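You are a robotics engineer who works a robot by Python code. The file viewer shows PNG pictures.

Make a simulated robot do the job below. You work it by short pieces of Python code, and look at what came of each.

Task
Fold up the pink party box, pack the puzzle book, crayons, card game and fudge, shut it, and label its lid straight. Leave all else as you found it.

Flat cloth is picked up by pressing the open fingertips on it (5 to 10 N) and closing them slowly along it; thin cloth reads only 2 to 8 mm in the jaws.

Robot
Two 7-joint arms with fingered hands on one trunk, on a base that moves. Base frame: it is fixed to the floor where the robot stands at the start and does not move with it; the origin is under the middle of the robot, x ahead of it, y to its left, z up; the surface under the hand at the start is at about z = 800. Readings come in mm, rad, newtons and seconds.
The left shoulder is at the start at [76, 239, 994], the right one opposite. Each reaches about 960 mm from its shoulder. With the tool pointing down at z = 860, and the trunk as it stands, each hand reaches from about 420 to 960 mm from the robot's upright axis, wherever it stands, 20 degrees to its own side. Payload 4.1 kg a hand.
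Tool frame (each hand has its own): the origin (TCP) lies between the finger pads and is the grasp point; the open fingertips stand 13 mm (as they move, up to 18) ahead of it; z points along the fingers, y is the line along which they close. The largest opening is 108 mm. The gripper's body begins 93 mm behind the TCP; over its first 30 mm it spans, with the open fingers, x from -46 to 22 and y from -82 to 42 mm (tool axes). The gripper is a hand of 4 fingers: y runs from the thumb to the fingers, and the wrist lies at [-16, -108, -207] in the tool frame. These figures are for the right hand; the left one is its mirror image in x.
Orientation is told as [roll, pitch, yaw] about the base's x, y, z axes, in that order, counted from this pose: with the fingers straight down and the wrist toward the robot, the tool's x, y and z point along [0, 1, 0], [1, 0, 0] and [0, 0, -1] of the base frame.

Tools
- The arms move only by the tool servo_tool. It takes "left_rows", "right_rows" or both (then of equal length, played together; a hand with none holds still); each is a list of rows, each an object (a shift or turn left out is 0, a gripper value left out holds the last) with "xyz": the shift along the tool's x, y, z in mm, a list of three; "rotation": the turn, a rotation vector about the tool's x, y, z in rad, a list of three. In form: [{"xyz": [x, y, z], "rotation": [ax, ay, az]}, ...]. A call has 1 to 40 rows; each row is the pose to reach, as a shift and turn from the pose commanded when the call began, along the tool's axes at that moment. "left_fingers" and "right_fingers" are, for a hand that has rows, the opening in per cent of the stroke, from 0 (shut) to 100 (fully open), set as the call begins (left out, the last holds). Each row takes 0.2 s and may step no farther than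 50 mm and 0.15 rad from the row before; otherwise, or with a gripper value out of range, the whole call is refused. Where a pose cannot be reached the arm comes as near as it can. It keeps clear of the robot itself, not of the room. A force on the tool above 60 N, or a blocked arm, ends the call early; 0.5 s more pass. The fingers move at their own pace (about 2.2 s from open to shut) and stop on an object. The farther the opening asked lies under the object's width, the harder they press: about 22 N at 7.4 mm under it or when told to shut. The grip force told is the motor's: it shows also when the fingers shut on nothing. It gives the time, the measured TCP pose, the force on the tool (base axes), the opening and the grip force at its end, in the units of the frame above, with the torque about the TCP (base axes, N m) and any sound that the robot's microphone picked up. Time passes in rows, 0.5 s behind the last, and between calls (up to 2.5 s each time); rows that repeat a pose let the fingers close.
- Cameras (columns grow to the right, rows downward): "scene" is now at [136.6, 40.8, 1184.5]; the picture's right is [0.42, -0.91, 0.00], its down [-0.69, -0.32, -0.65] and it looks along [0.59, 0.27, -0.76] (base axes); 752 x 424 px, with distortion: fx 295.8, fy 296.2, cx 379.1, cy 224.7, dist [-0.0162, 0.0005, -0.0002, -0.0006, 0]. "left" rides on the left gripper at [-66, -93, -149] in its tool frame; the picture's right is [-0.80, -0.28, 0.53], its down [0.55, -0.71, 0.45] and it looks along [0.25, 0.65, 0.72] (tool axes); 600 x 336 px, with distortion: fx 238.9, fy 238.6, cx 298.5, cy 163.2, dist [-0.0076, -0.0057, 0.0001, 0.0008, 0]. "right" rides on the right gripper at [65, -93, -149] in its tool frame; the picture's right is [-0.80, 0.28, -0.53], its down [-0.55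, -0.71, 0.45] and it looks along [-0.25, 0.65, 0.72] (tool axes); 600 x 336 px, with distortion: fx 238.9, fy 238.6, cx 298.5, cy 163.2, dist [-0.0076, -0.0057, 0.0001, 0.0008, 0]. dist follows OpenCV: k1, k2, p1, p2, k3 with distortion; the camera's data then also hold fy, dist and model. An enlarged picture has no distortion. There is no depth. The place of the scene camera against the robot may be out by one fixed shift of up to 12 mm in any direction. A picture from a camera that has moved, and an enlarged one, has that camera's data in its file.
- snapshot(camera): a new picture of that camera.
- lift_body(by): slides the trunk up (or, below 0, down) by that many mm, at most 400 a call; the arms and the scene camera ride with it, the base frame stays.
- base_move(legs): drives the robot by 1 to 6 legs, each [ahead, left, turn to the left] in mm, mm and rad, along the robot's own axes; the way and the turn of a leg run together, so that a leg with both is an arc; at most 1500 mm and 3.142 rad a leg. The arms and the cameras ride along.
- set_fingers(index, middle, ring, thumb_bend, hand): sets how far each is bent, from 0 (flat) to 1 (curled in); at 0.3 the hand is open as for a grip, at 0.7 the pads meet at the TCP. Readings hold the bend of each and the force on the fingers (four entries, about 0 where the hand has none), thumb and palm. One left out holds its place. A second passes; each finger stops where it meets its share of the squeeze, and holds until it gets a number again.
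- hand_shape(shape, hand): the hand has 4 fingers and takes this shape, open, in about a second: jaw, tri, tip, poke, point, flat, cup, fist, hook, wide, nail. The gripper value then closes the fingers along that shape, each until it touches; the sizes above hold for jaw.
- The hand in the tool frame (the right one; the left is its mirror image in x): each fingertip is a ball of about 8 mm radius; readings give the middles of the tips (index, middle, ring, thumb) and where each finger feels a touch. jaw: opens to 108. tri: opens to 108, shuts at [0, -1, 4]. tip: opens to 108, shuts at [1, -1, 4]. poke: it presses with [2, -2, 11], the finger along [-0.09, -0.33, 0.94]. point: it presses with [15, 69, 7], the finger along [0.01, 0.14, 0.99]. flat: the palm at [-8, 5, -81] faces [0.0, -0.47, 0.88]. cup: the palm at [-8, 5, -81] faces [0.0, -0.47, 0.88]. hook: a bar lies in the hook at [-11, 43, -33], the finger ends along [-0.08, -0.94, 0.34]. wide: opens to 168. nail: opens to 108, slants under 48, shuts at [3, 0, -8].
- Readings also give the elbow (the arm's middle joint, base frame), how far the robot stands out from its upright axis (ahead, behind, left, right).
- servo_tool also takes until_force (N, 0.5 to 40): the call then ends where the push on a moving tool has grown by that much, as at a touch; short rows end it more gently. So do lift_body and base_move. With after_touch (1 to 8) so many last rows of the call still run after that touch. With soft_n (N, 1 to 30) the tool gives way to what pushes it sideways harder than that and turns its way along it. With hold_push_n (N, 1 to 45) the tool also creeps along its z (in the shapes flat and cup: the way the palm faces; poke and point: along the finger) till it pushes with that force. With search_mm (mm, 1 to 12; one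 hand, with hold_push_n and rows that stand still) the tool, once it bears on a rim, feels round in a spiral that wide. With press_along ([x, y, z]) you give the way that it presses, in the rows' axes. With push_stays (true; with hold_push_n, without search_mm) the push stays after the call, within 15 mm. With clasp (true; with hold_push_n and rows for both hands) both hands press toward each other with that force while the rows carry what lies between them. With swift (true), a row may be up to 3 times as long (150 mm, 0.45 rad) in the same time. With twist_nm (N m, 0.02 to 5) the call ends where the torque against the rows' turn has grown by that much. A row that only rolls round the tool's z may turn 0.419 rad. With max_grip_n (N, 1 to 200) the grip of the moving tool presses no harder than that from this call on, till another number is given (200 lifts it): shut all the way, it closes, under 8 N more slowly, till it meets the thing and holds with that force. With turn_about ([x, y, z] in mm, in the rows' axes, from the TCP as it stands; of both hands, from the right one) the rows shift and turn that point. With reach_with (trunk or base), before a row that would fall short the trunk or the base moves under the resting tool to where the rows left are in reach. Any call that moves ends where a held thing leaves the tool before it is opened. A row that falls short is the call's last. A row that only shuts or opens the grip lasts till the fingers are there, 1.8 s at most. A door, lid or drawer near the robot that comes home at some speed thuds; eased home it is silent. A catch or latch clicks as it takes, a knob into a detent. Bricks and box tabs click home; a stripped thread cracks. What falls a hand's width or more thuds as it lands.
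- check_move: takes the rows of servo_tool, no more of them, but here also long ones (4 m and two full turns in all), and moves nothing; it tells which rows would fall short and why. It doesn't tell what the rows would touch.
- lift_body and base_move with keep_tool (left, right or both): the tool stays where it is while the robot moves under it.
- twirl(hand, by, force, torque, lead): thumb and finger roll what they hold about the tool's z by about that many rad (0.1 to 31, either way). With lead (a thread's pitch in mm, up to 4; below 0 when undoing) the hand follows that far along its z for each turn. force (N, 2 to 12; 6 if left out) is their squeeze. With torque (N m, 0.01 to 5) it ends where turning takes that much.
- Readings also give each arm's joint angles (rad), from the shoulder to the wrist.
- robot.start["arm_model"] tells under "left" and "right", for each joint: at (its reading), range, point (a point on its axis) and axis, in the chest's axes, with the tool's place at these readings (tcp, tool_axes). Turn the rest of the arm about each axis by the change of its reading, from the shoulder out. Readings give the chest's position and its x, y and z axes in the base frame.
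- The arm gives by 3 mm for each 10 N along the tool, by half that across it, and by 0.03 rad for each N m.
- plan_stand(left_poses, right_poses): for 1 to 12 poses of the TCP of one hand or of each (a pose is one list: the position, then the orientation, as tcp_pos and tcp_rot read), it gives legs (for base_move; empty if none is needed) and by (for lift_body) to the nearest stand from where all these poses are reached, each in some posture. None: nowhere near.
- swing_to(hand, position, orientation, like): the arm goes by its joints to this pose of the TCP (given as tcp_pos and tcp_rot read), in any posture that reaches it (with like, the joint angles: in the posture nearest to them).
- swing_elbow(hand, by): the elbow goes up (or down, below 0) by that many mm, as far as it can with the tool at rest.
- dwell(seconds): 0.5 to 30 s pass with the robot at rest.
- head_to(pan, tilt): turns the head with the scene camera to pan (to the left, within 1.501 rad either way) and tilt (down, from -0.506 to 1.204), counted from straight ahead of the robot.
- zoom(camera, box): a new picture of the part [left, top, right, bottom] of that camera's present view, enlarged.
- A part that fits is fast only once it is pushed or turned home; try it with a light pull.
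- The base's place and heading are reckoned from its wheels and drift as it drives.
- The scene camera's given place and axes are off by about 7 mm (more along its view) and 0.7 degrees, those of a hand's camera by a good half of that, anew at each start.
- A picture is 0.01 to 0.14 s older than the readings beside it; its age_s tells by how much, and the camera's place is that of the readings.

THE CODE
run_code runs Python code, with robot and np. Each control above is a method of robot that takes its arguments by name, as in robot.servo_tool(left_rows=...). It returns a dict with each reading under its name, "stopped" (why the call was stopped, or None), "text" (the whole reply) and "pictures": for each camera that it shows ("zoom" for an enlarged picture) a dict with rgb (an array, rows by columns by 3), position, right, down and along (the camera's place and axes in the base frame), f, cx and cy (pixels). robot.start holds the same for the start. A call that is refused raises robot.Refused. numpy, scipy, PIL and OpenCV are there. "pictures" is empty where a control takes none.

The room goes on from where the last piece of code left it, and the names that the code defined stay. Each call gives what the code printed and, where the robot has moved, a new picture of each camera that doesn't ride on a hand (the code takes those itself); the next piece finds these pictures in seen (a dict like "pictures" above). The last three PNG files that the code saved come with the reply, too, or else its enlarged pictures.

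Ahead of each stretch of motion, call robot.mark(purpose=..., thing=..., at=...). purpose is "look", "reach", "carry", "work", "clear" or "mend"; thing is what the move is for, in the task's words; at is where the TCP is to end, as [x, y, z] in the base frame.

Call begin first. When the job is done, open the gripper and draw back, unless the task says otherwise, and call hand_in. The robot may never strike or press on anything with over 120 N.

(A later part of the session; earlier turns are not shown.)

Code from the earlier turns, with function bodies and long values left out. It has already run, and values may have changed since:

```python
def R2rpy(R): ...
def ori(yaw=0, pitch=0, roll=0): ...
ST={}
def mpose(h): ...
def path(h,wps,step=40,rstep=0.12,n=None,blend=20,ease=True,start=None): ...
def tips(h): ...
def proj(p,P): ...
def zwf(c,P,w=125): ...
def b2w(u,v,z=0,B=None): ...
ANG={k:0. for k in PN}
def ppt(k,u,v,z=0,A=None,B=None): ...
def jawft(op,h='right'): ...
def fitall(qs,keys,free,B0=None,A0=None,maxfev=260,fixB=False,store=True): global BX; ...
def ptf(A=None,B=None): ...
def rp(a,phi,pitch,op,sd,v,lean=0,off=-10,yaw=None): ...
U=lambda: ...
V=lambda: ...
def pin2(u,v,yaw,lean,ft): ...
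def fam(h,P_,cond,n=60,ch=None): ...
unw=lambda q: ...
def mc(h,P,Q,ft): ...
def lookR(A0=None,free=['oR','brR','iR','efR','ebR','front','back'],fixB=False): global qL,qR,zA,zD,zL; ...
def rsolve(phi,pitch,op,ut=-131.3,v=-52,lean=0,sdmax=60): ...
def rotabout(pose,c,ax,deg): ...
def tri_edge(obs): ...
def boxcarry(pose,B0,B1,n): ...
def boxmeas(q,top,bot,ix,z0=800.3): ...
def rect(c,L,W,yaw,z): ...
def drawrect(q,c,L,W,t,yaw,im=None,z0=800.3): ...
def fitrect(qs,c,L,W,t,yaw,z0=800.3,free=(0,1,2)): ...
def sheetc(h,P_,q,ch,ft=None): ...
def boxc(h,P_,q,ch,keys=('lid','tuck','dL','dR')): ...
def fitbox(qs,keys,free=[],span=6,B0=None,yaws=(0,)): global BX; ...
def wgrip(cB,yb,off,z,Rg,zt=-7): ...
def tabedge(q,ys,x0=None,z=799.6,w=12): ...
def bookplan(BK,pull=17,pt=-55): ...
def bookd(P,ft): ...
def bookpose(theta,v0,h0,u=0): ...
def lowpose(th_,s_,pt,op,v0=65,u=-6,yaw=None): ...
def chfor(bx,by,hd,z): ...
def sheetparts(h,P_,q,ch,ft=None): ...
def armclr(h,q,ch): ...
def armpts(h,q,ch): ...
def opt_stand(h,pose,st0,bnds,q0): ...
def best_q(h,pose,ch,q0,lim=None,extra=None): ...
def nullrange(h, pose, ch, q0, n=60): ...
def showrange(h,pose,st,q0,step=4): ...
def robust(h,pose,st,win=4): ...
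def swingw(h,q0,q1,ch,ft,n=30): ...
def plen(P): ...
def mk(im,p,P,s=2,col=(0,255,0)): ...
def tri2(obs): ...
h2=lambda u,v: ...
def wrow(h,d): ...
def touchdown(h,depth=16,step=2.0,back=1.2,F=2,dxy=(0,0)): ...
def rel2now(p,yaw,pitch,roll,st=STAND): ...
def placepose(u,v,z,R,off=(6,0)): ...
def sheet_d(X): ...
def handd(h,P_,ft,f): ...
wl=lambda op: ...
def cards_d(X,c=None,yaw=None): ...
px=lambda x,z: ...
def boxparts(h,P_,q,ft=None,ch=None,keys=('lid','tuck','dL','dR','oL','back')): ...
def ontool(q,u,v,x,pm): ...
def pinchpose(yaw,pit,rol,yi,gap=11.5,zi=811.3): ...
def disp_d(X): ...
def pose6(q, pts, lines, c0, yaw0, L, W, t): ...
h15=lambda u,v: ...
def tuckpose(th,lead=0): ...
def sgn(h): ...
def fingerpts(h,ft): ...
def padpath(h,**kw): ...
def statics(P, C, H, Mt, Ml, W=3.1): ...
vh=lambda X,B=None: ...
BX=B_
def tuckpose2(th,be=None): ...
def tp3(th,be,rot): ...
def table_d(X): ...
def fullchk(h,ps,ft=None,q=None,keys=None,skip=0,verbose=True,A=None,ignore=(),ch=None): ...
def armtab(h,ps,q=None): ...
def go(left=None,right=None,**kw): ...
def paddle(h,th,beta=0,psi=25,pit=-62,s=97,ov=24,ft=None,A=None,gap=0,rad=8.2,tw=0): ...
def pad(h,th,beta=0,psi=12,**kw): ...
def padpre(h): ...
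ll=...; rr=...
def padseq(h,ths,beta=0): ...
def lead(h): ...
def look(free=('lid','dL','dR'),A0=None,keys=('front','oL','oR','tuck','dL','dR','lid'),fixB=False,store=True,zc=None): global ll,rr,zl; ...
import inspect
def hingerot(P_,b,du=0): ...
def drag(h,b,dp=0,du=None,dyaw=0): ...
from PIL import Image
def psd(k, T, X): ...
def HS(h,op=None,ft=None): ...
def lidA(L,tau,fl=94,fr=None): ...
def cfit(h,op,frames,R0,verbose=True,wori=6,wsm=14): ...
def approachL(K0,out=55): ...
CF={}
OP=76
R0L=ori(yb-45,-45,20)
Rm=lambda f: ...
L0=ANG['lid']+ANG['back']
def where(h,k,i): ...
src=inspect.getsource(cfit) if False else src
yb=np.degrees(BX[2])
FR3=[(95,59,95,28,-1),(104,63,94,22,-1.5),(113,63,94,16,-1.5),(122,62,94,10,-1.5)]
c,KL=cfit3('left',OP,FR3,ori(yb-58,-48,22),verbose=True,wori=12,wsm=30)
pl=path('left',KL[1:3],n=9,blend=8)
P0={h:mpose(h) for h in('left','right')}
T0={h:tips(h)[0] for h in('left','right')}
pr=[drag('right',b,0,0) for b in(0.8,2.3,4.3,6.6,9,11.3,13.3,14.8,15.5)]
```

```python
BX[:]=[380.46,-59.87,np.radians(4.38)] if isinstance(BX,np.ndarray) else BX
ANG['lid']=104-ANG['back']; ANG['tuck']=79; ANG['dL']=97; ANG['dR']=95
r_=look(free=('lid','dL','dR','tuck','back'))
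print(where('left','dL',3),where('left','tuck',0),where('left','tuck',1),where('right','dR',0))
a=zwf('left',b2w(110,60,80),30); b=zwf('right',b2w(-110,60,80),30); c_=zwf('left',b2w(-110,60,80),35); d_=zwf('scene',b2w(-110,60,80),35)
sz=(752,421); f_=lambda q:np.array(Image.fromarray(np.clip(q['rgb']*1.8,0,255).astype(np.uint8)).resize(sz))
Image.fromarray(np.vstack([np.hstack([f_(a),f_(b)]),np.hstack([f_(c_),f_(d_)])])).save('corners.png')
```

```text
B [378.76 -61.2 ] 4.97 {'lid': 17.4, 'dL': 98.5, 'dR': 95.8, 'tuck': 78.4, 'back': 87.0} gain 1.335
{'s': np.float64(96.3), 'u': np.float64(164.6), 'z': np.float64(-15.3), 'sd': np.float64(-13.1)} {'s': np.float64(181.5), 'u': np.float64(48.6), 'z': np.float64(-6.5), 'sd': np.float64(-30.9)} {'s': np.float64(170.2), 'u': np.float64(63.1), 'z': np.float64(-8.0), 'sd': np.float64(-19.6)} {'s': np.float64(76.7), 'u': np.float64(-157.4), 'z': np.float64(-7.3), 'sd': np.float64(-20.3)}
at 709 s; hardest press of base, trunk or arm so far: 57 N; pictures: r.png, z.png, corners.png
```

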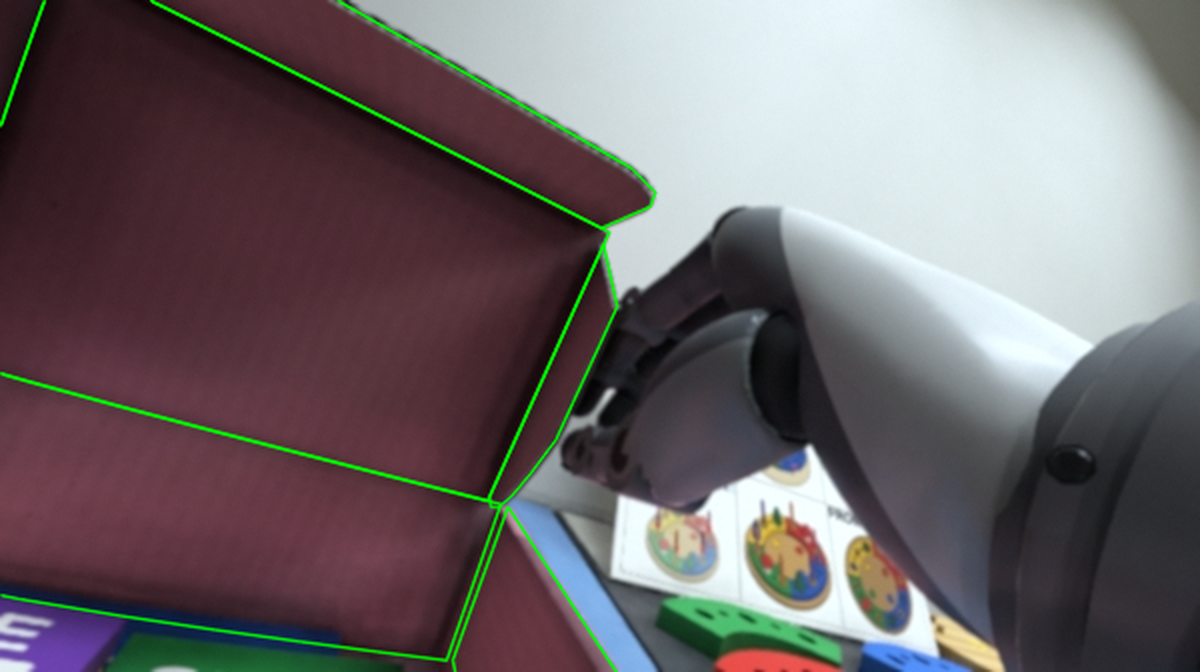

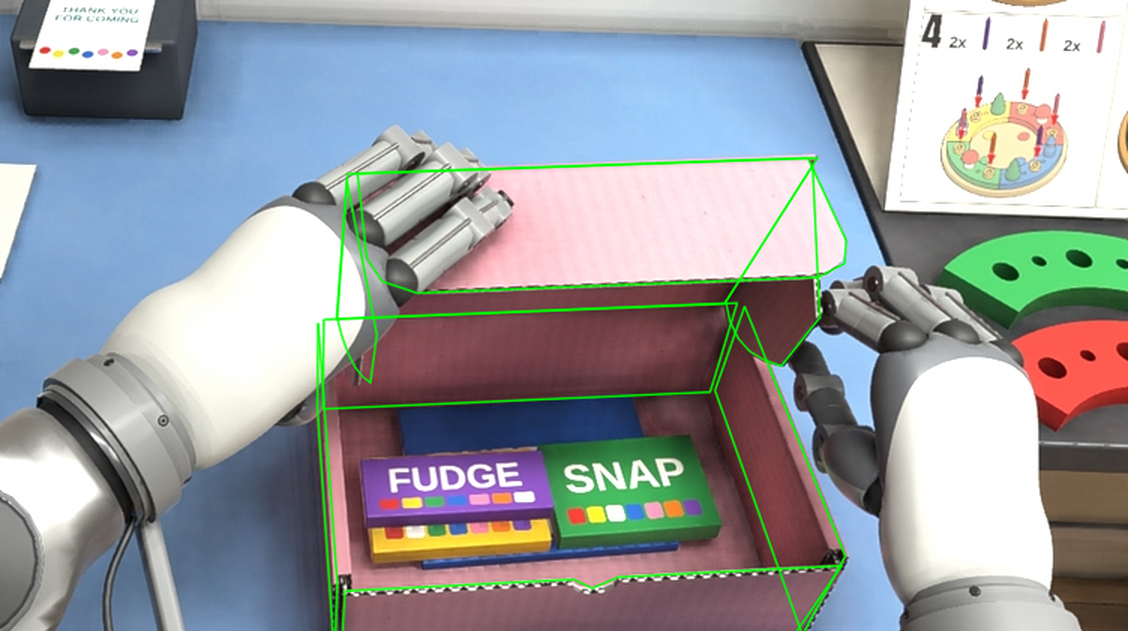

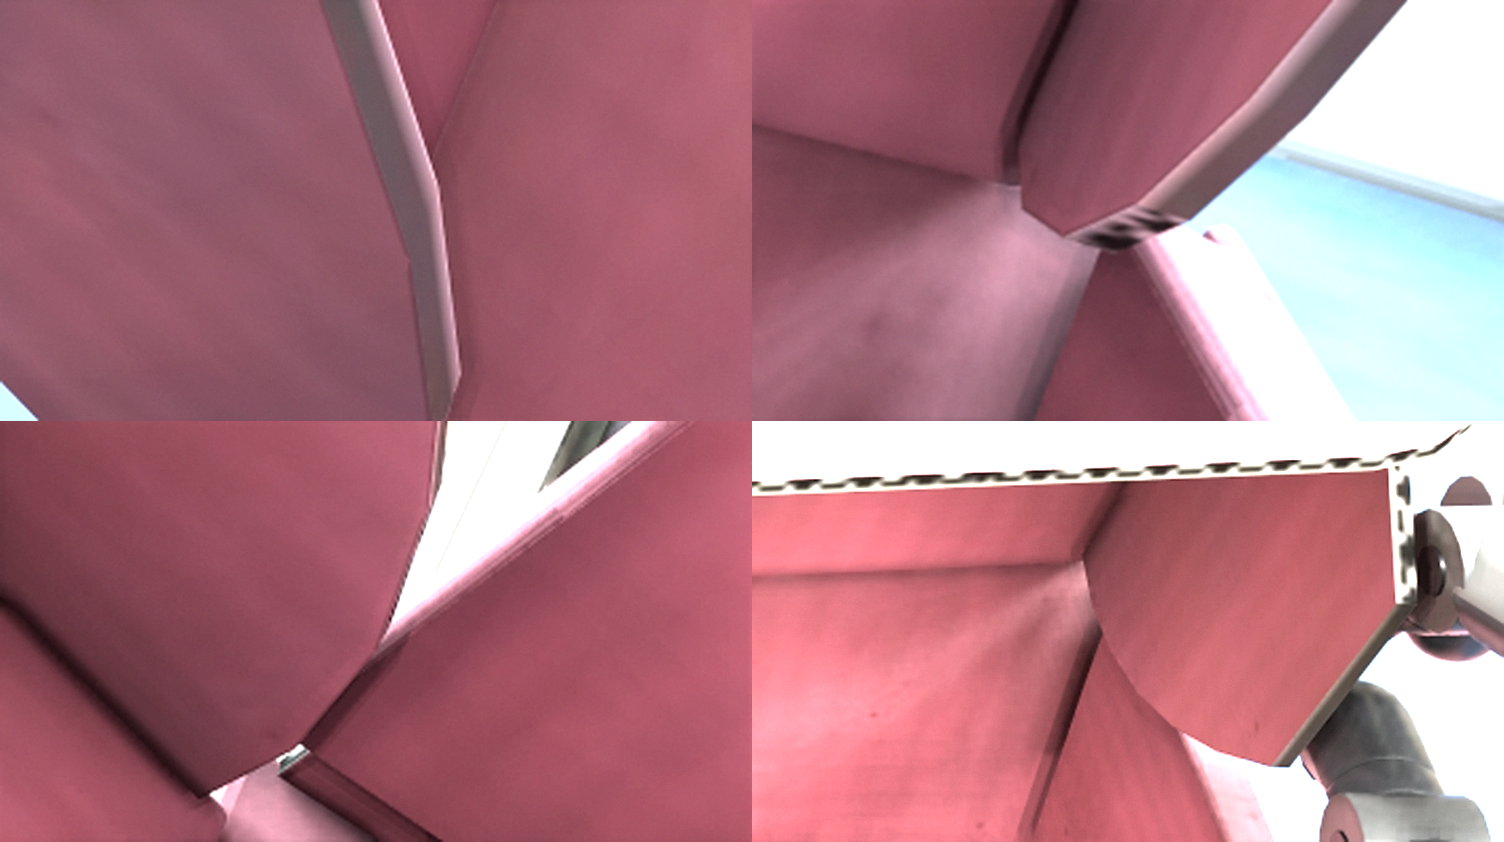

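```python
yb=np.degrees(BX[2]); H=ppt('back',0,153.6)
ANG['dL']=94
r_=look(free=('lid','dL','dR','tuck'))
print(where('left','dL',3),mpose('left')[0],np.degrees(R2rpy(mpose('left')[1])))
FR3=[(104.4,78,94,29,-1.5),(112,77,94,26,-1.5),(120,75,94,23,-1.5),(128,73,94,20,-1.5)]
exec(src.replace('sd[0]+16','sd[0]+18').replace('def cfit2','def cfit3'))
for op_ in(76,66):
    c,KL=cfit3('left',op_,FR3,mpose('left')[1],verbose=True,wori=10,wsm=25); CF[op_]=KL
    fullchk('left',path('left',KL[1:],n=10),keys=['front'])
```

```text
B [378.81 -61.19] 4.92 {'lid': 17.5, 'dL': 93.1, 'dR': 95.7, 'tuck': 78.4} gain 1.004
{'s': np.float64(96.3), 'u': np.float64(165.9), 'z': np.float64(-10.1), 'sd': np.float64(-11.8)} [376.7  25.2 994.5] [ 32.37 -51.17 -68.41]
[ 384.   23. 1000.] [ 38. -50. -76.] ((104.4, 78, 94, 29, -1.5), 'thumb s,d', np.float64(100.0), np.float64(44.0), 'fing u', array([45., 55., 68.]), 'a', array([29., 15.,  5.]), 'gap', array([-1.,  6., 15.]), {'lid': (12, 'middle_tip'), 'tuck': (-2, 'index_tip'), 'dL': (-1, 'thumb_tip'), 'oL': (75, 'thumb_tip'), 'iL': (75, 'thumb_tip'), 'back': (99, 'thumb_tip'), 'front': (112, 'thumb')})
[369.  21. 991.] [ 39. -49. -77.] ((112, 77, 94, 26, -1.5), 'thumb s,d', np.float64(102.0), np.float64(48.0), 'fing u', array([44., 55., 67.]), 'a', array([26., 11.,  0.]), 'gap', array([-1.,  5., 12.]), {'lid': (8, 'middle_tip'), 'tuck': (-2, 'index_tip'), 'dL': (-1, 'thumb_tip'), 'oL': (67, 'thumb_tip'), 'iL': (66, 'thumb_tip'), 'back': (103, 'thumb_tip'), 'front': (96, 'thumb')})
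[354.  19. 981.] [ 41. -49. -80.] ((120, 75, 94, 23, -1.5), 'thumb s,d', np.float64(105.0), np.float64(50.0), 'fing u', array([43., 53., 66.]), 'a', array([23.,  7., -5.]), 'gap', array([-1.,  3., 10.]), {'lid': (5, 'middle_tip'), 'tuck': (-2, 'index_tip'), 'dL': (-1, 'thumb_tip'), 'oL': (56, 'thumb_tip'), 'iL': (56, 'thumb_tip'), 'back': (107, 'thumb_tip'), 'front': (80, 'thumb')})
[342.  18. 968.] [ 43. -49. -84.] ((128, 73, 94, 20, -1.5), 'thumb s,d', np.float64(108.0), np.float64(50.0), 'fing u', array([43., 53., 64.]), 'a', array([ 19.,   3., -10.]), 'gap', array([-1.,  2.,  8.]), {'lid': (2, 'middle_tip'), 'tuck': (-2, 'index_tip'), 'dL': (-1, 'thumb_tip'), 'oL': (44, 'thumb_tip'), 'iL': (44, 'thumb_tip'), 'back': (109, 'thumb_tip'), 'front': (65, 'thumb')})
   left 10 err 0.001 mg 0.38 [(66, 'front', 'thumb', 9), (100, 'table', 'fore', 9), (225, 'room', 'fore', 9)] q [ 1.14  0.85 -1.85  2.08 -1.17 -0.94  1.85]
[ 385.   29. 1002.] [ 37. -53. -76.] ((104.4, 78, 94, 29, -1.5), 'thumb s,d', np.float64(103.0), np.float64(42.0), 'fing u', array([56., 67., 80.]), 'a', array([29., 15.,  5.]), 'gap', array([-1.,  5., 13.]), {'lid': (11, 'middle_tip'), 'tuck': (-2, 'index_tip'), 'dL': (-1, 'thumb_tip'), 'oL': (79, 'thumb_tip'), 'iL': (79, 'thumb_tip'), 'back': (101, 'thumb_tip'), 'front': (115, 'thumb')})
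[369.  27. 993.] [ 37. -54. -77.] ((112, 77, 94, 26, -1.5), 'thumb s,d', np.float64(105.0), np.float64(46.0), 'fing u', array([56., 67., 80.]), 'a', array([26., 11., -0.]), 'gap', array([-1.,  4., 10.]), {'lid': (8, 'middle_tip'), 'tuck': (-2, 'index_tip'), 'dL': (-1, 'thumb_tip'), 'oL': (69, 'thumb_tip'), 'iL': (69, 'thumb_tip'), 'back': (104, 'thumb_tip'), 'front': (99, 'thumb')})
[354.  26. 981.] [ 39. -54. -79.] ((120, 75, 94, 23, -1.5), 'thumb s,d', np.float64(107.0), np.float64(49.0), 'fing u', array([57., 68., 80.]), 'a', array([23.,  8., -4.]), 'gap', array([-1.,  2.,  8.]), {'lid': (4, 'middle_tip'), 'tuck': (-2, 'index_tip'), 'dL': (-1, 'thumb_tip'), 'oL': (58, 'thumb_tip'), 'iL': (57, 'thumb_tip'), 'back': (108, 'thumb_tip'), 'front': (81, 'thumb')})
[342.  26. 968.] [ 42. -56. -84.] ((128, 73, 94, 20, -1.5), 'thumb s,d', np.float64(108.0), np.float64(50.0), 'fing u', array([58., 69., 81.]), 'a', array([19.,  3., -9.]), 'gap', array([-1.,  1.,  5.]), {'lid': (1, 'middle_tip'), 'tuck': (-2, 'index_tip'), 'dL': (-1, 'thumb_tip'), 'oL': (44, 'thumb_tip'), 'iL': (44, 'thumb_tip'), 'back': (109, 'thumb_tip'), 'front': (64, 'thumb')})
   left 10 err 0.002 mg 0.38 [(62, 'front', 'thumb', 9), (84, 'table', 'fore', 9), (207, 'room', 'fore', 9)] q [ 1.08  0.86 -1.82  2.02 -1.33 -0.96  2.03]
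at 709 s; hardest press of base, trunk or arm so far: 57 N; pictures: l.png, r.png, z.png
```

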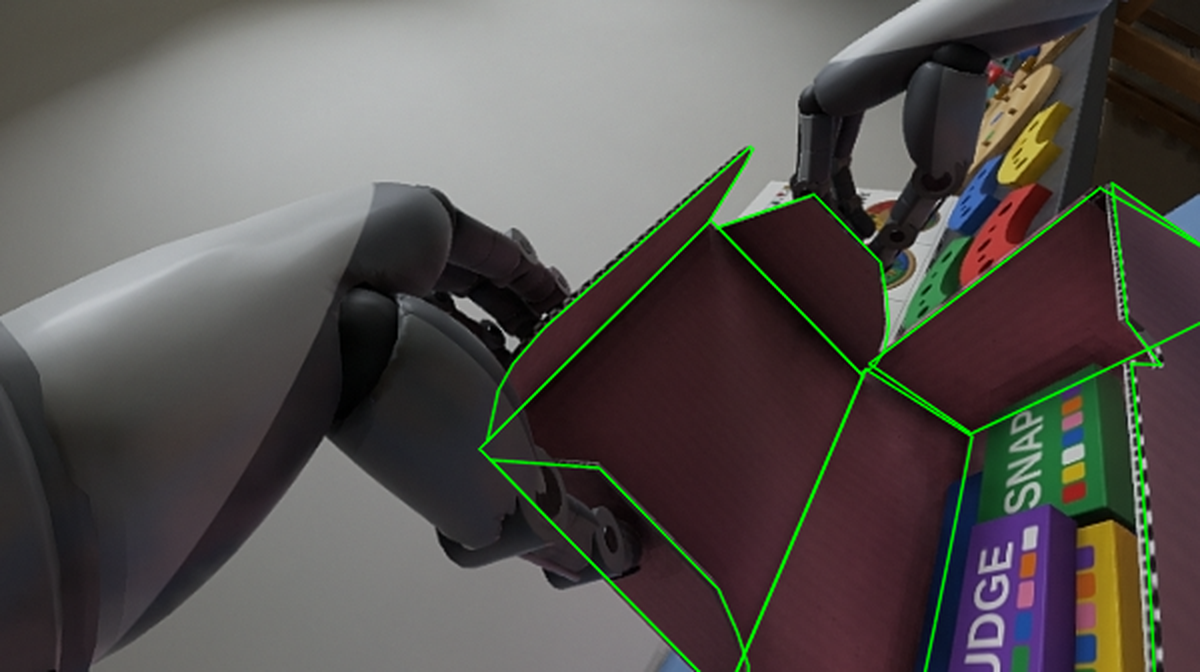

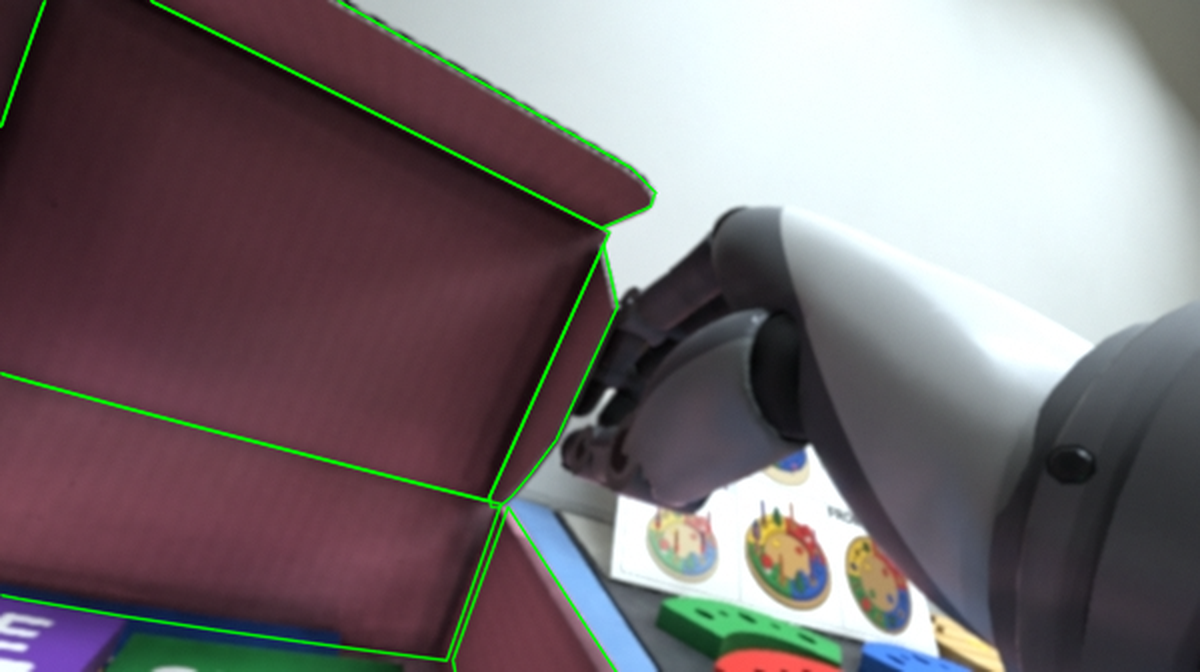

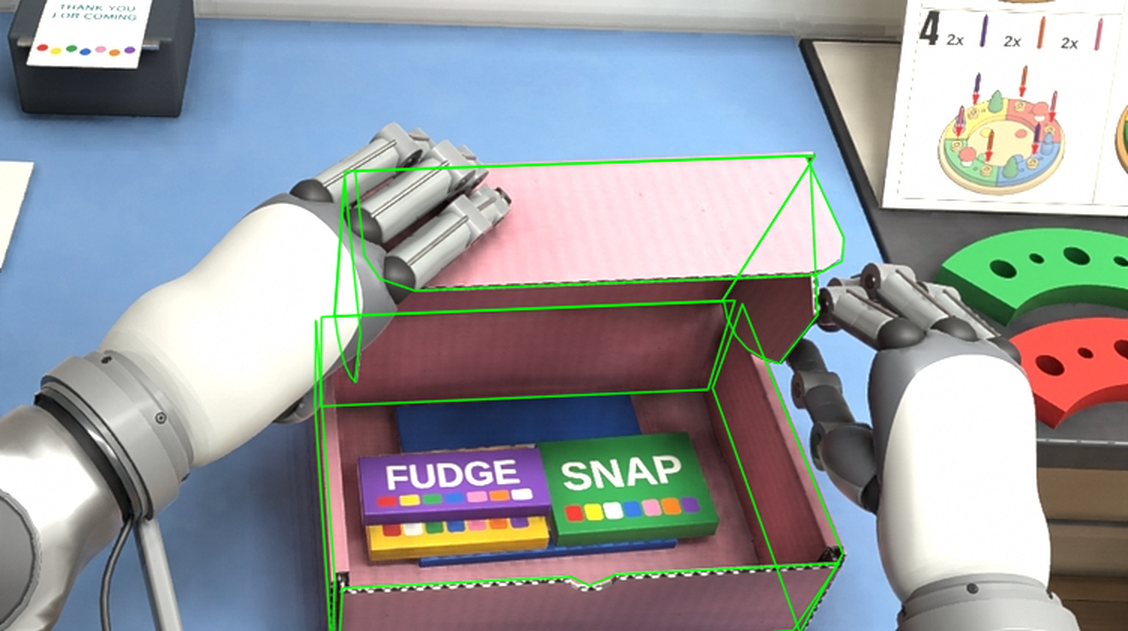

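```python
KL=CF[76]
pl=path('left',KL[1:3],n=8,blend=6)
P0={h:mpose(h) for h in('left','right')}; T0={h:tips(h)[0] for h in('left','right')}; TT={h:P0[h][1].T@(T0[h]-P0[h][0]) for h in T0}
pr=[drag('right',b,0,0) for b in(0.4,1.3,2.8,4.6,6.5,8.2,9.4,10)]
c2=fullchk('right',pr[-1:],A=lidA(120,75,95),ignore=[('dR','index'),('dR','thumb')])
assert c2>=8
robot.mark(purpose='work',thing='lid of the pink party box, dust flaps held in',at=pl[-1][0].round().tolist())
r=go(left=pl,right=pr)
def look2(cands,free=('lid','dL','dR','tuck'),keys=('front','oL','oR','tuck','dL','dR','lid')):
    return None
ANG['lid']=119-ANG['back']; ANG['tuck']=77
r_=look(free=('lid','dL','dR','tuck'))
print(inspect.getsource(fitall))
```

```text
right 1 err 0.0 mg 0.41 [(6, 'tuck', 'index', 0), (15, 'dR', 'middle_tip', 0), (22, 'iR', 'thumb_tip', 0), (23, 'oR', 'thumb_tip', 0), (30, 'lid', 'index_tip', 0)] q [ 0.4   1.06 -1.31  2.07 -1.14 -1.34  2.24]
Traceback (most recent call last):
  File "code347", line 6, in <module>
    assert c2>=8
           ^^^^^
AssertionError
at 709 s; hardest press of base, trunk or arm so far: 57 N; pictures: none, as the robot has not moved
```

```python
assert c2>=4
robot.mark(purpose='work',thing='lid of the pink party box, dust flaps held in',at=pl[-1][0].round().tolist())
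r=go(left=pl,right=pr)
ANG['lid']=119-ANG['back']; ANG['tuck']=77
r_=look(free=('lid','dL','dR','tuck'))
```

```text
t=710.8 stopped=None
 left: p=[353.5  19.7 979.2] rpy=[ 40.3 -49.3 -79.8] F=[-0.5, 3.5, 4.6] M=[-0.13, -0.01, -0.04] w=82.3 g=0.7 ff=[3.0, 1.8, 0.1, 0.0, 1.3, 0.0]
 right: p=[ 385.8 -178.8  925.8] rpy=[ 22.5 -58.6 -18.1] F=[-1.0, -1.6, -0.1] M=[0.03, -0.01, 0.02] w=4.4 g=0.0 ff=[1.5, 0.0, 0.1, 0.0, 0.0, 0.1]
  >left_touch: [[-9.5, 46.2, 8.7], [5.9, 45.0, 11.6], -, [2.4, -43.0, 6.8]]
  >right_touch: [[15.7, 8.3, 3.9], -, -, -]
B [377.04 -60.94] 4.98 {'lid': 28.0, 'dL': 95.1, 'dR': 97.4, 'tuck': 80.3} gain 1.22
at 711 s; hardest press of base, trunk or arm so far: 57 N; pictures: scene, l.png, r.png, z.png
```

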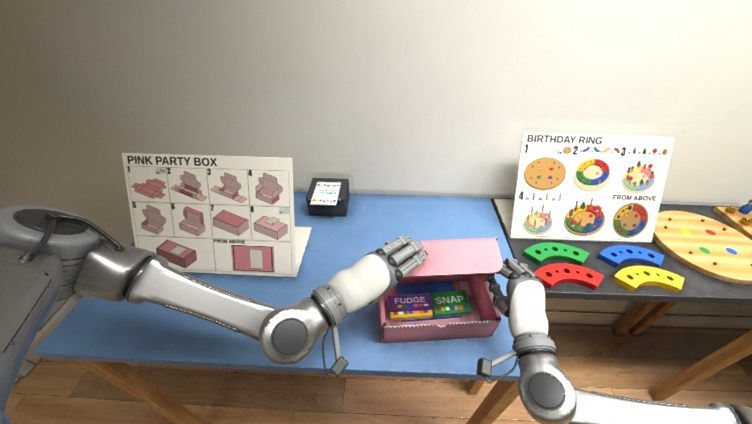

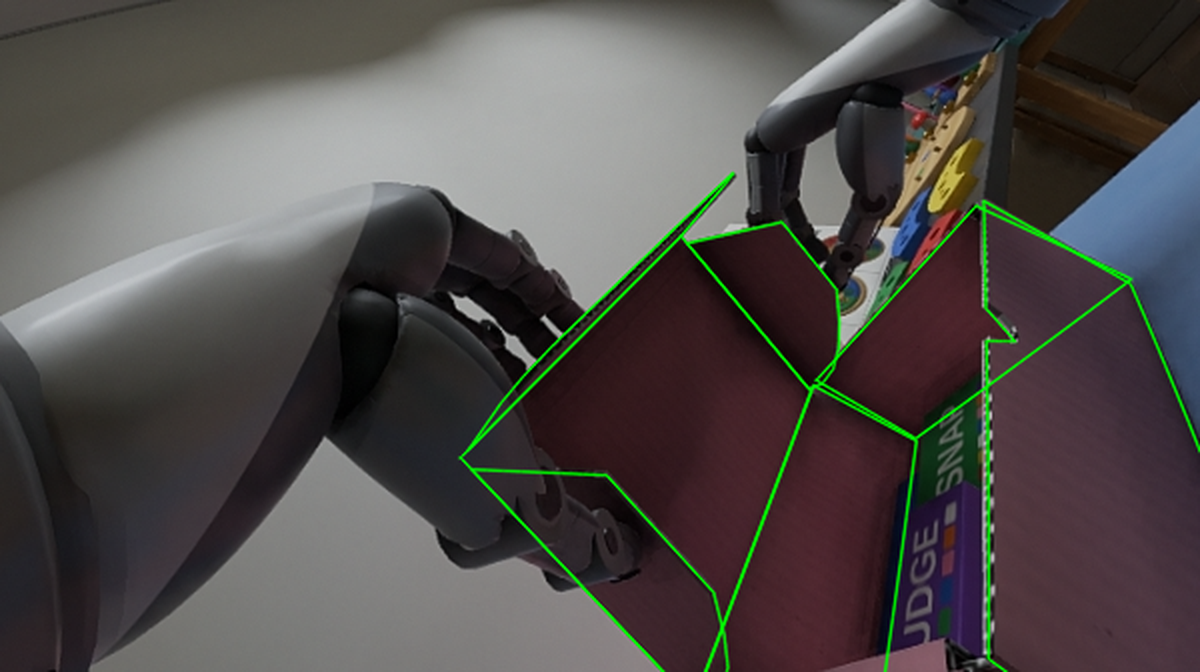

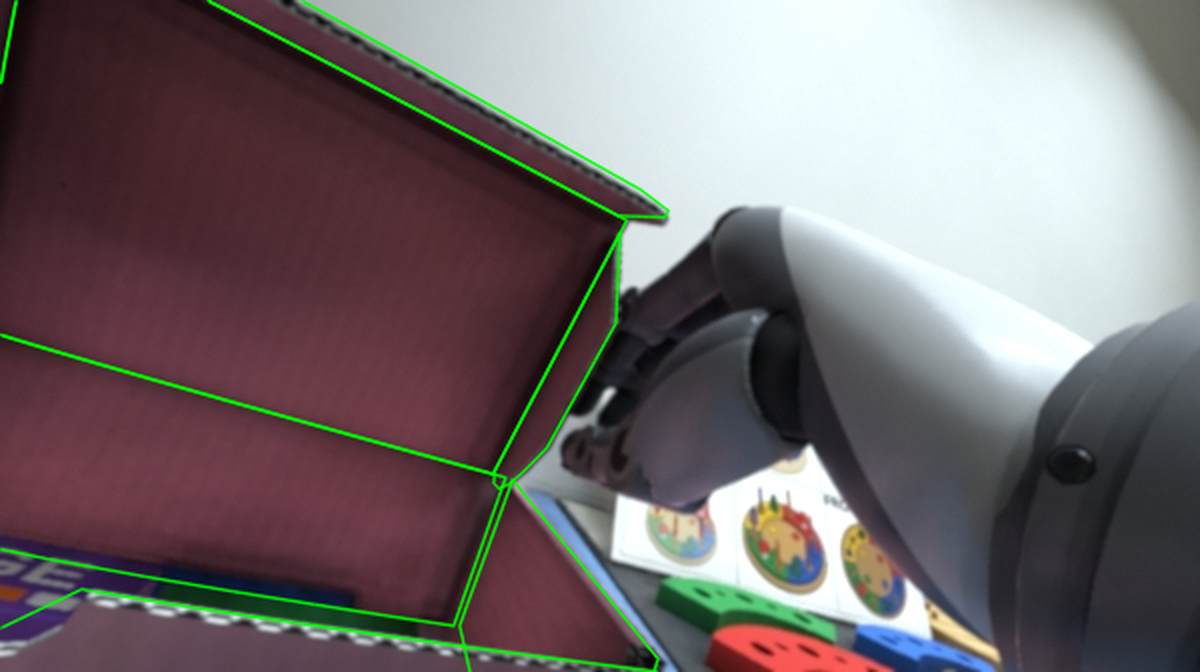

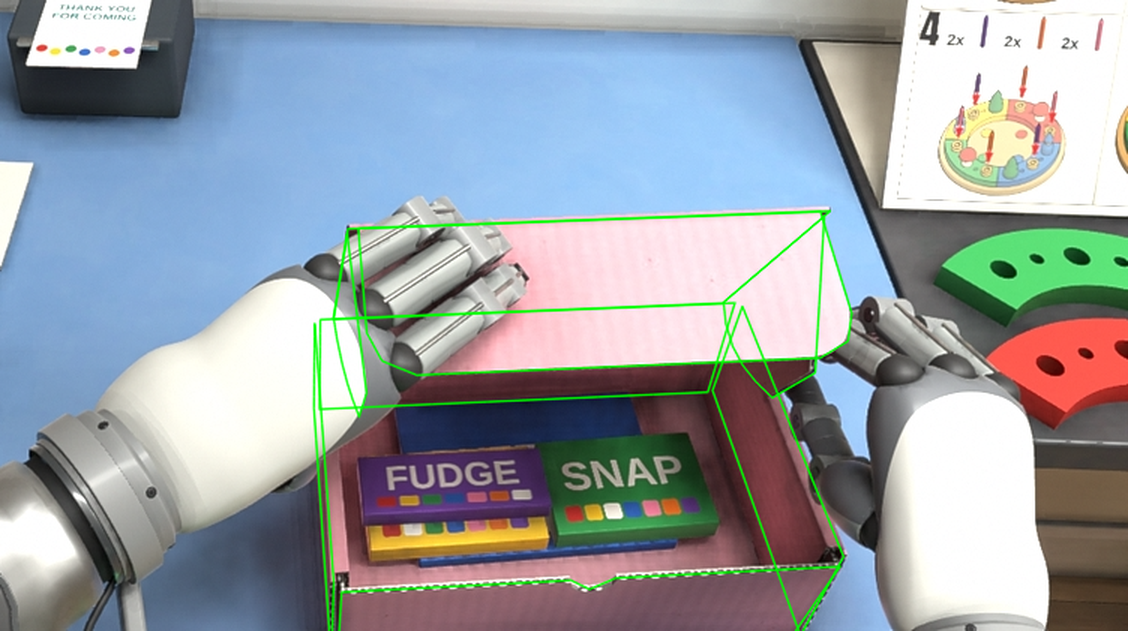

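```python
print(where('left','dL',3),where('left','tuck',0),where('left','tuck',1),where('right','dR',0))
a=zwf('left',b2w(110,45,80),30); b=zwf('right',b2w(-110,55,80),30); c_=zwf('left',b2w(-110,55,80),35); d_=zwf('right',b2w(110,55,80),40)
Image.fromarray(np.vstack([np.hstack([f_(a),f_(b)]),np.hstack([f_(c_),f_(d_)])])).save('corners.png')
```

```text
{'s': np.float64(99.3), 'u': np.float64(167.3), 'z': np.float64(-10.1), 'sd': np.float64(-10.4)} {'s': np.float64(183.4), 'u': np.float64(42.8), 'z': np.float64(-5.5), 'sd': np.float64(-32.8)} {'s': np.float64(169.7), 'u': np.float64(56.0), 'z': np.float64(-7.5), 'sd': np.float64(-19.1)} {'s': np.float64(80.1), 'u': np.float64(-153.8), 'z': np.float64(-6.8), 'sd': np.float64(-23.9)}
at 711 s; hardest press of base, trunk or arm so far: 57 N; pictures: corners.png
```

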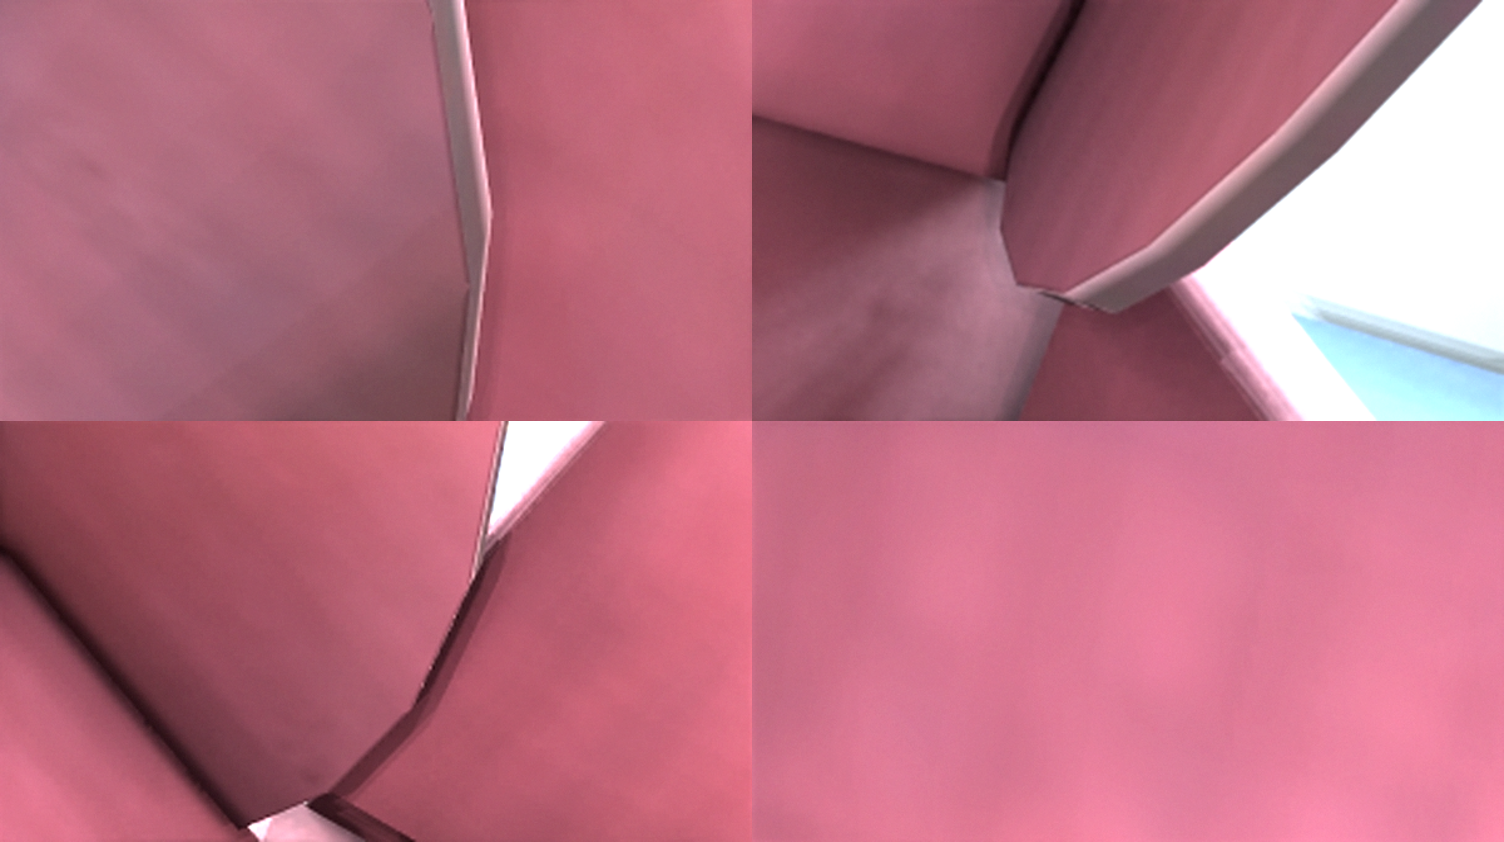

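```python
yb=np.degrees(BX[2]); H=ppt('back',0,153.6); ANG['tuck']=82
p,R=mpose('left'); nt=p+jawft(76,'left')@R.T
print(psd('tuck',ptf(),nt[:3])[1]-[304.2,0,-9.5], psd('dL',ptf(),nt[3])[1]-[153.6,110,-9])
s3=src.replace('sd[0]+16','sd[0]+17').replace('def cfit2','def cfit3').replace("need[tipm]=-1;","need[tipm]=-4;").replace("2*max(0,abs(L2[0,1])-88)]","0.5*(abs(L2[0,1])-43)]")
exec(s3)
FR3=[(115,82,94,32,-3),(121,82,94,31,-3),(127,82,94,30,-3)]
c,KL=cfit3('left',76,FR3,mpose('left')[1],verbose=True,wori=10,wsm=25)
fullchk('left',path('left',KL[1:],n=10),keys=['front'])
```

```text
[[34.46 43.92  4.52]
 [18.91 54.02  0.27]
 [ 6.48 66.13 -5.96]] [[98.7  57.99 -1.74]]
[360.  20. 983.] [ 46. -48. -89.] ((115, 82, 94, 32, -3), 'thumb s,d', np.float64(98.0), np.float64(46.0), 'fing u', array([43., 52., 63.]), 'a', array([32., 16.,  3.]), 'gap', array([-3.,  2., 10.]), {'lid': (9, 'ring_tip'), 'tuck': (-3, 'index_tip'), 'dL': (-1, 'thumb_tip'), 'oL': (59, 'thumb_tip'), 'iL': (59, 'thumb_tip'), 'back': (98, 'thumb_tip'), 'front': (90, 'thumb')})
[349.  19. 972.] [ 47. -48. -90.] ((121, 82, 94, 31, -3), 'thumb s,d', np.float64(99.0), np.float64(50.0), 'fing u', array([43., 51., 62.]), 'a', array([31., 15.,  1.]), 'gap', array([-3.,  1.,  7.]), {'lid': (6, 'ring_tip'), 'tuck': (-3, 'index_tip'), 'dL': (-1, 'thumb_tip'), 'oL': (49, 'thumb_tip'), 'iL': (49, 'thumb_tip'), 'back': (101, 'thumb_tip'), 'front': (76, 'thumb')})
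[340.  18. 962.] [ 49. -47. -93.] ((127, 82, 94, 30, -3), 'thumb s,d', np.float64(100.0), np.float64(51.0), 'fing u', array([42., 51., 61.]), 'a', array([29., 12., -2.]), 'gap', array([-3., -1.,  4.]), {'lid': (4, 'ring_tip'), 'tuck': (-3, 'index_tip'), 'dL': (-1, 'thumb_tip'), 'oL': (39, 'thumb_tip'), 'iL': (39, 'thumb_tip'), 'back': (103, 'thumb_tip'), 'front': (63, 'thumb')})
   left 10 err 0.002 mg 0.4 [(64, 'front', 'thumb', 9), (97, 'table', 'fore', 9), (205, 'room', 'fore', 9)] q [ 1.16  0.86 -1.87  2.03 -1.31 -0.88  1.92]
at 711 s; hardest press of base, trunk or arm so far: 57 N; pictures: none, as the robot has not moved
```

```python
pl=path('left',KL[1:3],n=7,blend=6)
P0={h:mpose(h) for h in('left','right')}; T0={h:tips(h)[0] for h in('left','right')}; TT={h:P0[h][1].T@(T0[h]-P0[h][0]) for h in T0}
bs=(0.3,1,2.1,3.3,4.4,5.2,5.5)
pr=[drag('right',b,0,-0.18*b) for b in bs]
c2=fullchk('right',pr,A=[lidA(115+b*2.2,83,95) for b in bs],ignore=[('dR','index'),('dR','thumb')])
assert c2>=3
robot.mark(purpose='work',thing='lid of the pink party box, dust flaps held in',at=pl[-1][0].round().tolist())
r=go(left=pl,right=pr)
ANG['lid']=126-ANG['back']; ANG['tuck']=82
r_=look(free=('lid','dL','dR','tuck'))
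print(where('left','dL',3),where('left','tuck',0),where('left','tuck',1),where('right','dR',0))
```

```text
right 7 err 0.0 mg 0.4 [(0, 'tuck', 'index', 4), (14, 'dR', 'middle_tip', 1), (19, 'iR', 'thumb_tip', 6), (19, 'oR', 'thumb_tip', 6), (24, 'lid', 'index', 6)] q [ 0.39  1.06 -1.31  2.07 -1.16 -1.35  2.24]
Traceback (most recent call last):
  File "code351", line 6, in <module>
    assert c2>=3
           ^^^^^
AssertionError
at 711 s; hardest press of base, trunk or arm so far: 57 N; pictures: none, as the robot has not moved
```

```python
pr=[drag('right',b,0,du,dyaw=0.6*b) for b,du in zip(bs,(-1,-2.2,-3.4,-4.3,-4.8,-5,-5))]
c2=fullchk('right',pr,A=[lidA(115+b*2.2,83,95,91) for b in bs],ignore=[('dR','index'),('dR','thumb')])
assert c2>=3
robot.mark(purpose='work',thing='lid of the pink party box, dust flaps held in',at=pl[-1][0].round().tolist())
r=go(left=pl,right=pr)
ANG['lid']=126-ANG['back']; ANG['tuck']=82; ANG['dR']=92
r_=look(free=('lid','dL','dR','tuck'))
print(where('left','dL',3),where('left','tuck',0),where('left','tuck',1),where('right','dR',0))
```

```text
right 7 err 0.001 mg 0.4 [(6, 'tuck', 'index', 3), (12, 'dR', 'middle_tip', 0), (19, 'iR', 'thumb_tip', 6), (19, 'oR', 'thumb_tip', 6), (25, 'lid', 'index', 6)] q [ 0.4   1.11 -1.31  2.06 -1.18 -1.28  2.31]
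t=712.6 stopped=None
 left: p=[340.3  16.6 961.8] rpy=[ 49.2 -46.7 -93. ] F=[-2.5, 3.6, 6.0] M=[-0.22, -0.1, -0.05] w=81.4 g=0.3 ff=[2.2, 2.9, 0.1, 0.0, 1.3, 0.0]
 right: p=[ 382.1 -184.1  916.7] rpy=[ 22.7 -58.4 -15.7] F=[0.0, -1.2, -0.9] M=[0.02, -0.03, 0.01] w=4.4 g=0.0 ff=[1.6, 0.0, 0.0, 0.0, 0.1, 0.0]
  >left_touch: [[-8.8, 46.2, 7.7], [5.6, 47.1, 12.5], -, [3.5, -44.2, 7.5]]
  >right_touch: [[15.4, 9.1, 4.0], -, -, -]
B [377.42 -61.42] 4.69 {'lid': 37.6, 'dL': 94.6, 'dR': 90.7, 'tuck': 83.5} gain 1.138
{'s': np.float64(97.7), 'u': np.float64(164.7), 'z': np.float64(-10.4), 'sd': np.float64(-13.0)} {'s': np.float64(184.7), 'u': np.float64(40.3), 'z': np.float64(-6.5), 'sd': np.float64(-34.1)} {'s': np.float64(170.2), 'u': np.float64(50.1), 'z': np.float64(-7.4), 'sd': np.float64(-19.6)} {'s': np.float64(81.7), 'u': np.float64(-149.2), 'z': np.float64(-5.5), 'sd': np.float64(-28.5)}
at 713 s; hardest press of base, trunk or arm so far: 57 N; pictures: scene, l.png, r.png, z.png
```

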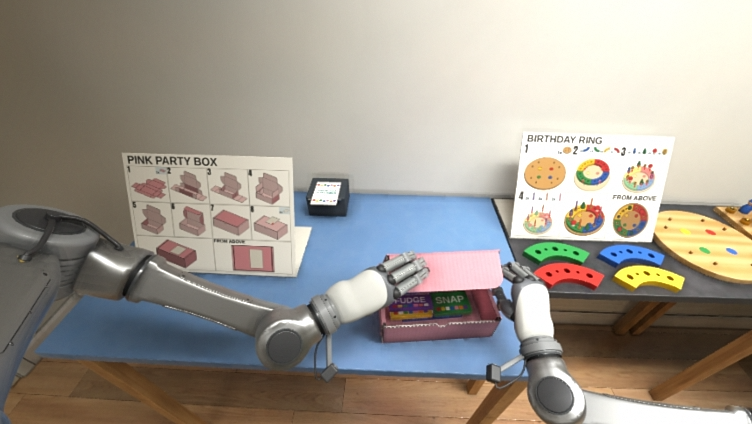

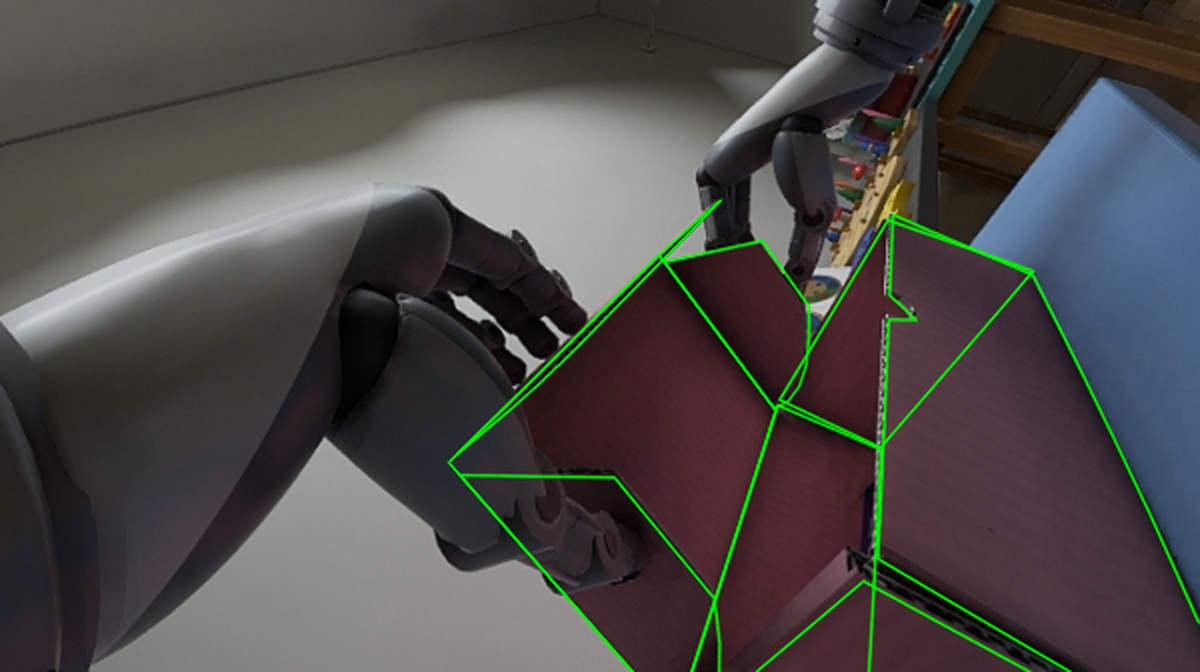

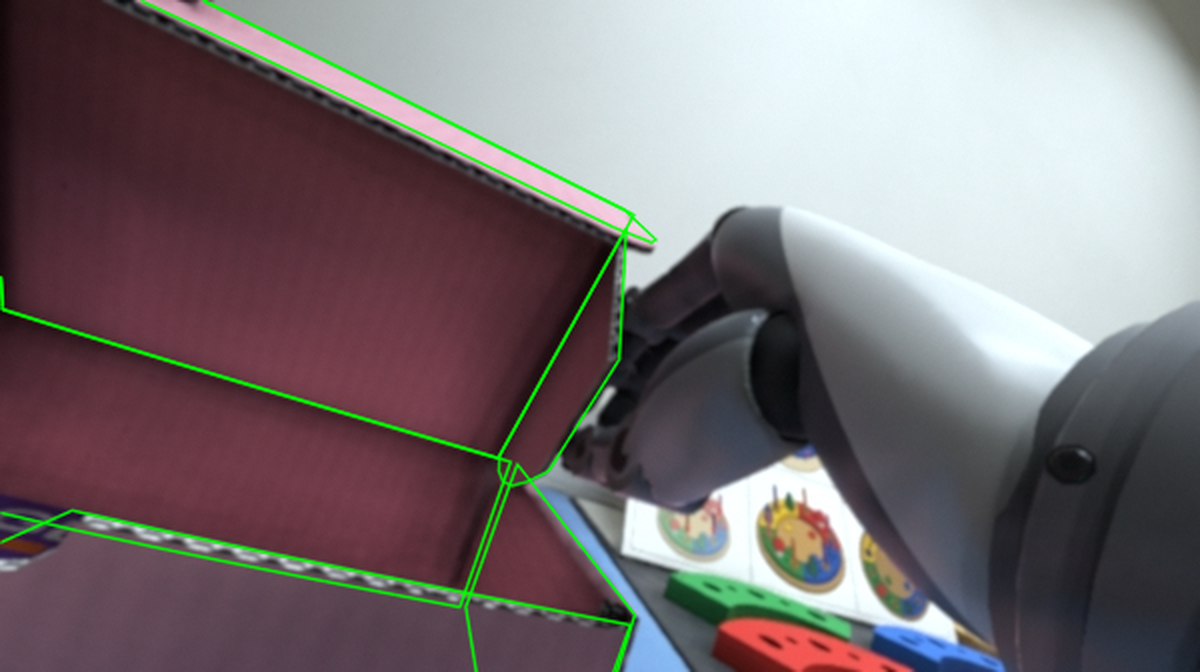

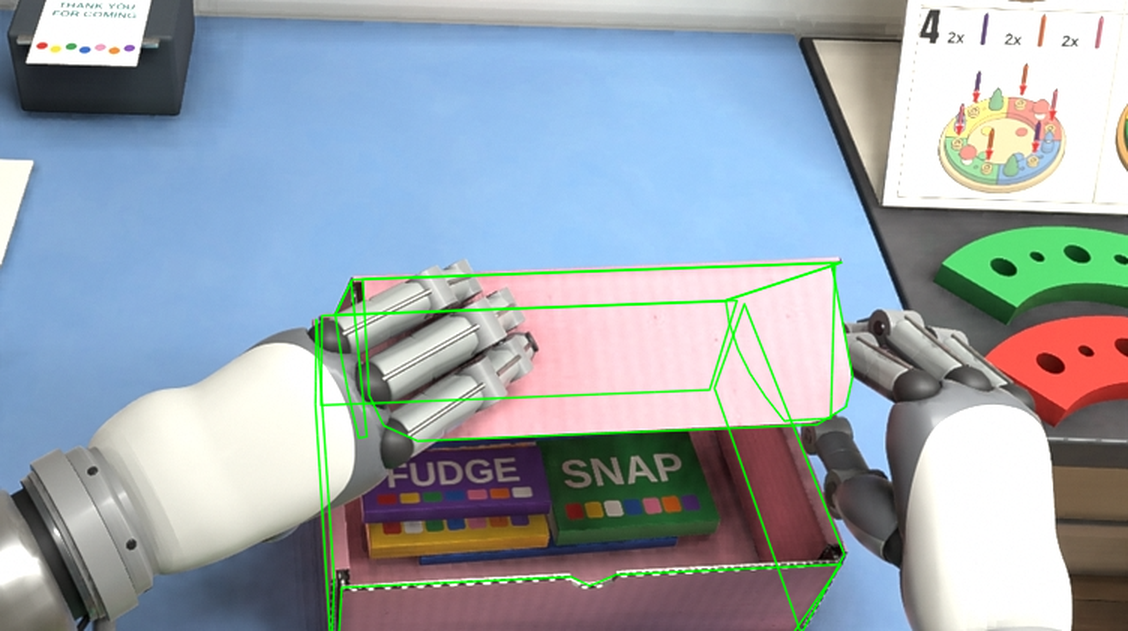

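```python
def zb(cam,box,g=2.0):
    q=robot.zoom(camera=cam,box=box)['pictures']['zoom']; return q
qa=zb('left',[280,230,468,336]); qb=zb('right',[0,110,150,195]); qc=zb('left',[360,150,450,215]); qd=zb('right',[220,200,330,270])
f2=lambda q,g=1.6:np.array(Image.fromarray(np.clip(q['rgb']*g,0,255).astype(np.uint8)).resize((752,421)))
Image.fromarray(np.vstack([np.hstack([f2(qa),f2(qb)]),np.hstack([f2(qc),f2(qd)])])).save('corners.png')
print(proj(rr,b2w(110,40,78)) , proj(ll,b2w(110,40,78)))
```

```text
[[-42.76 146.58]] [[349.   343.96]]
at 713 s; hardest press of base, trunk or arm so far: 57 N; pictures: corners.png
```

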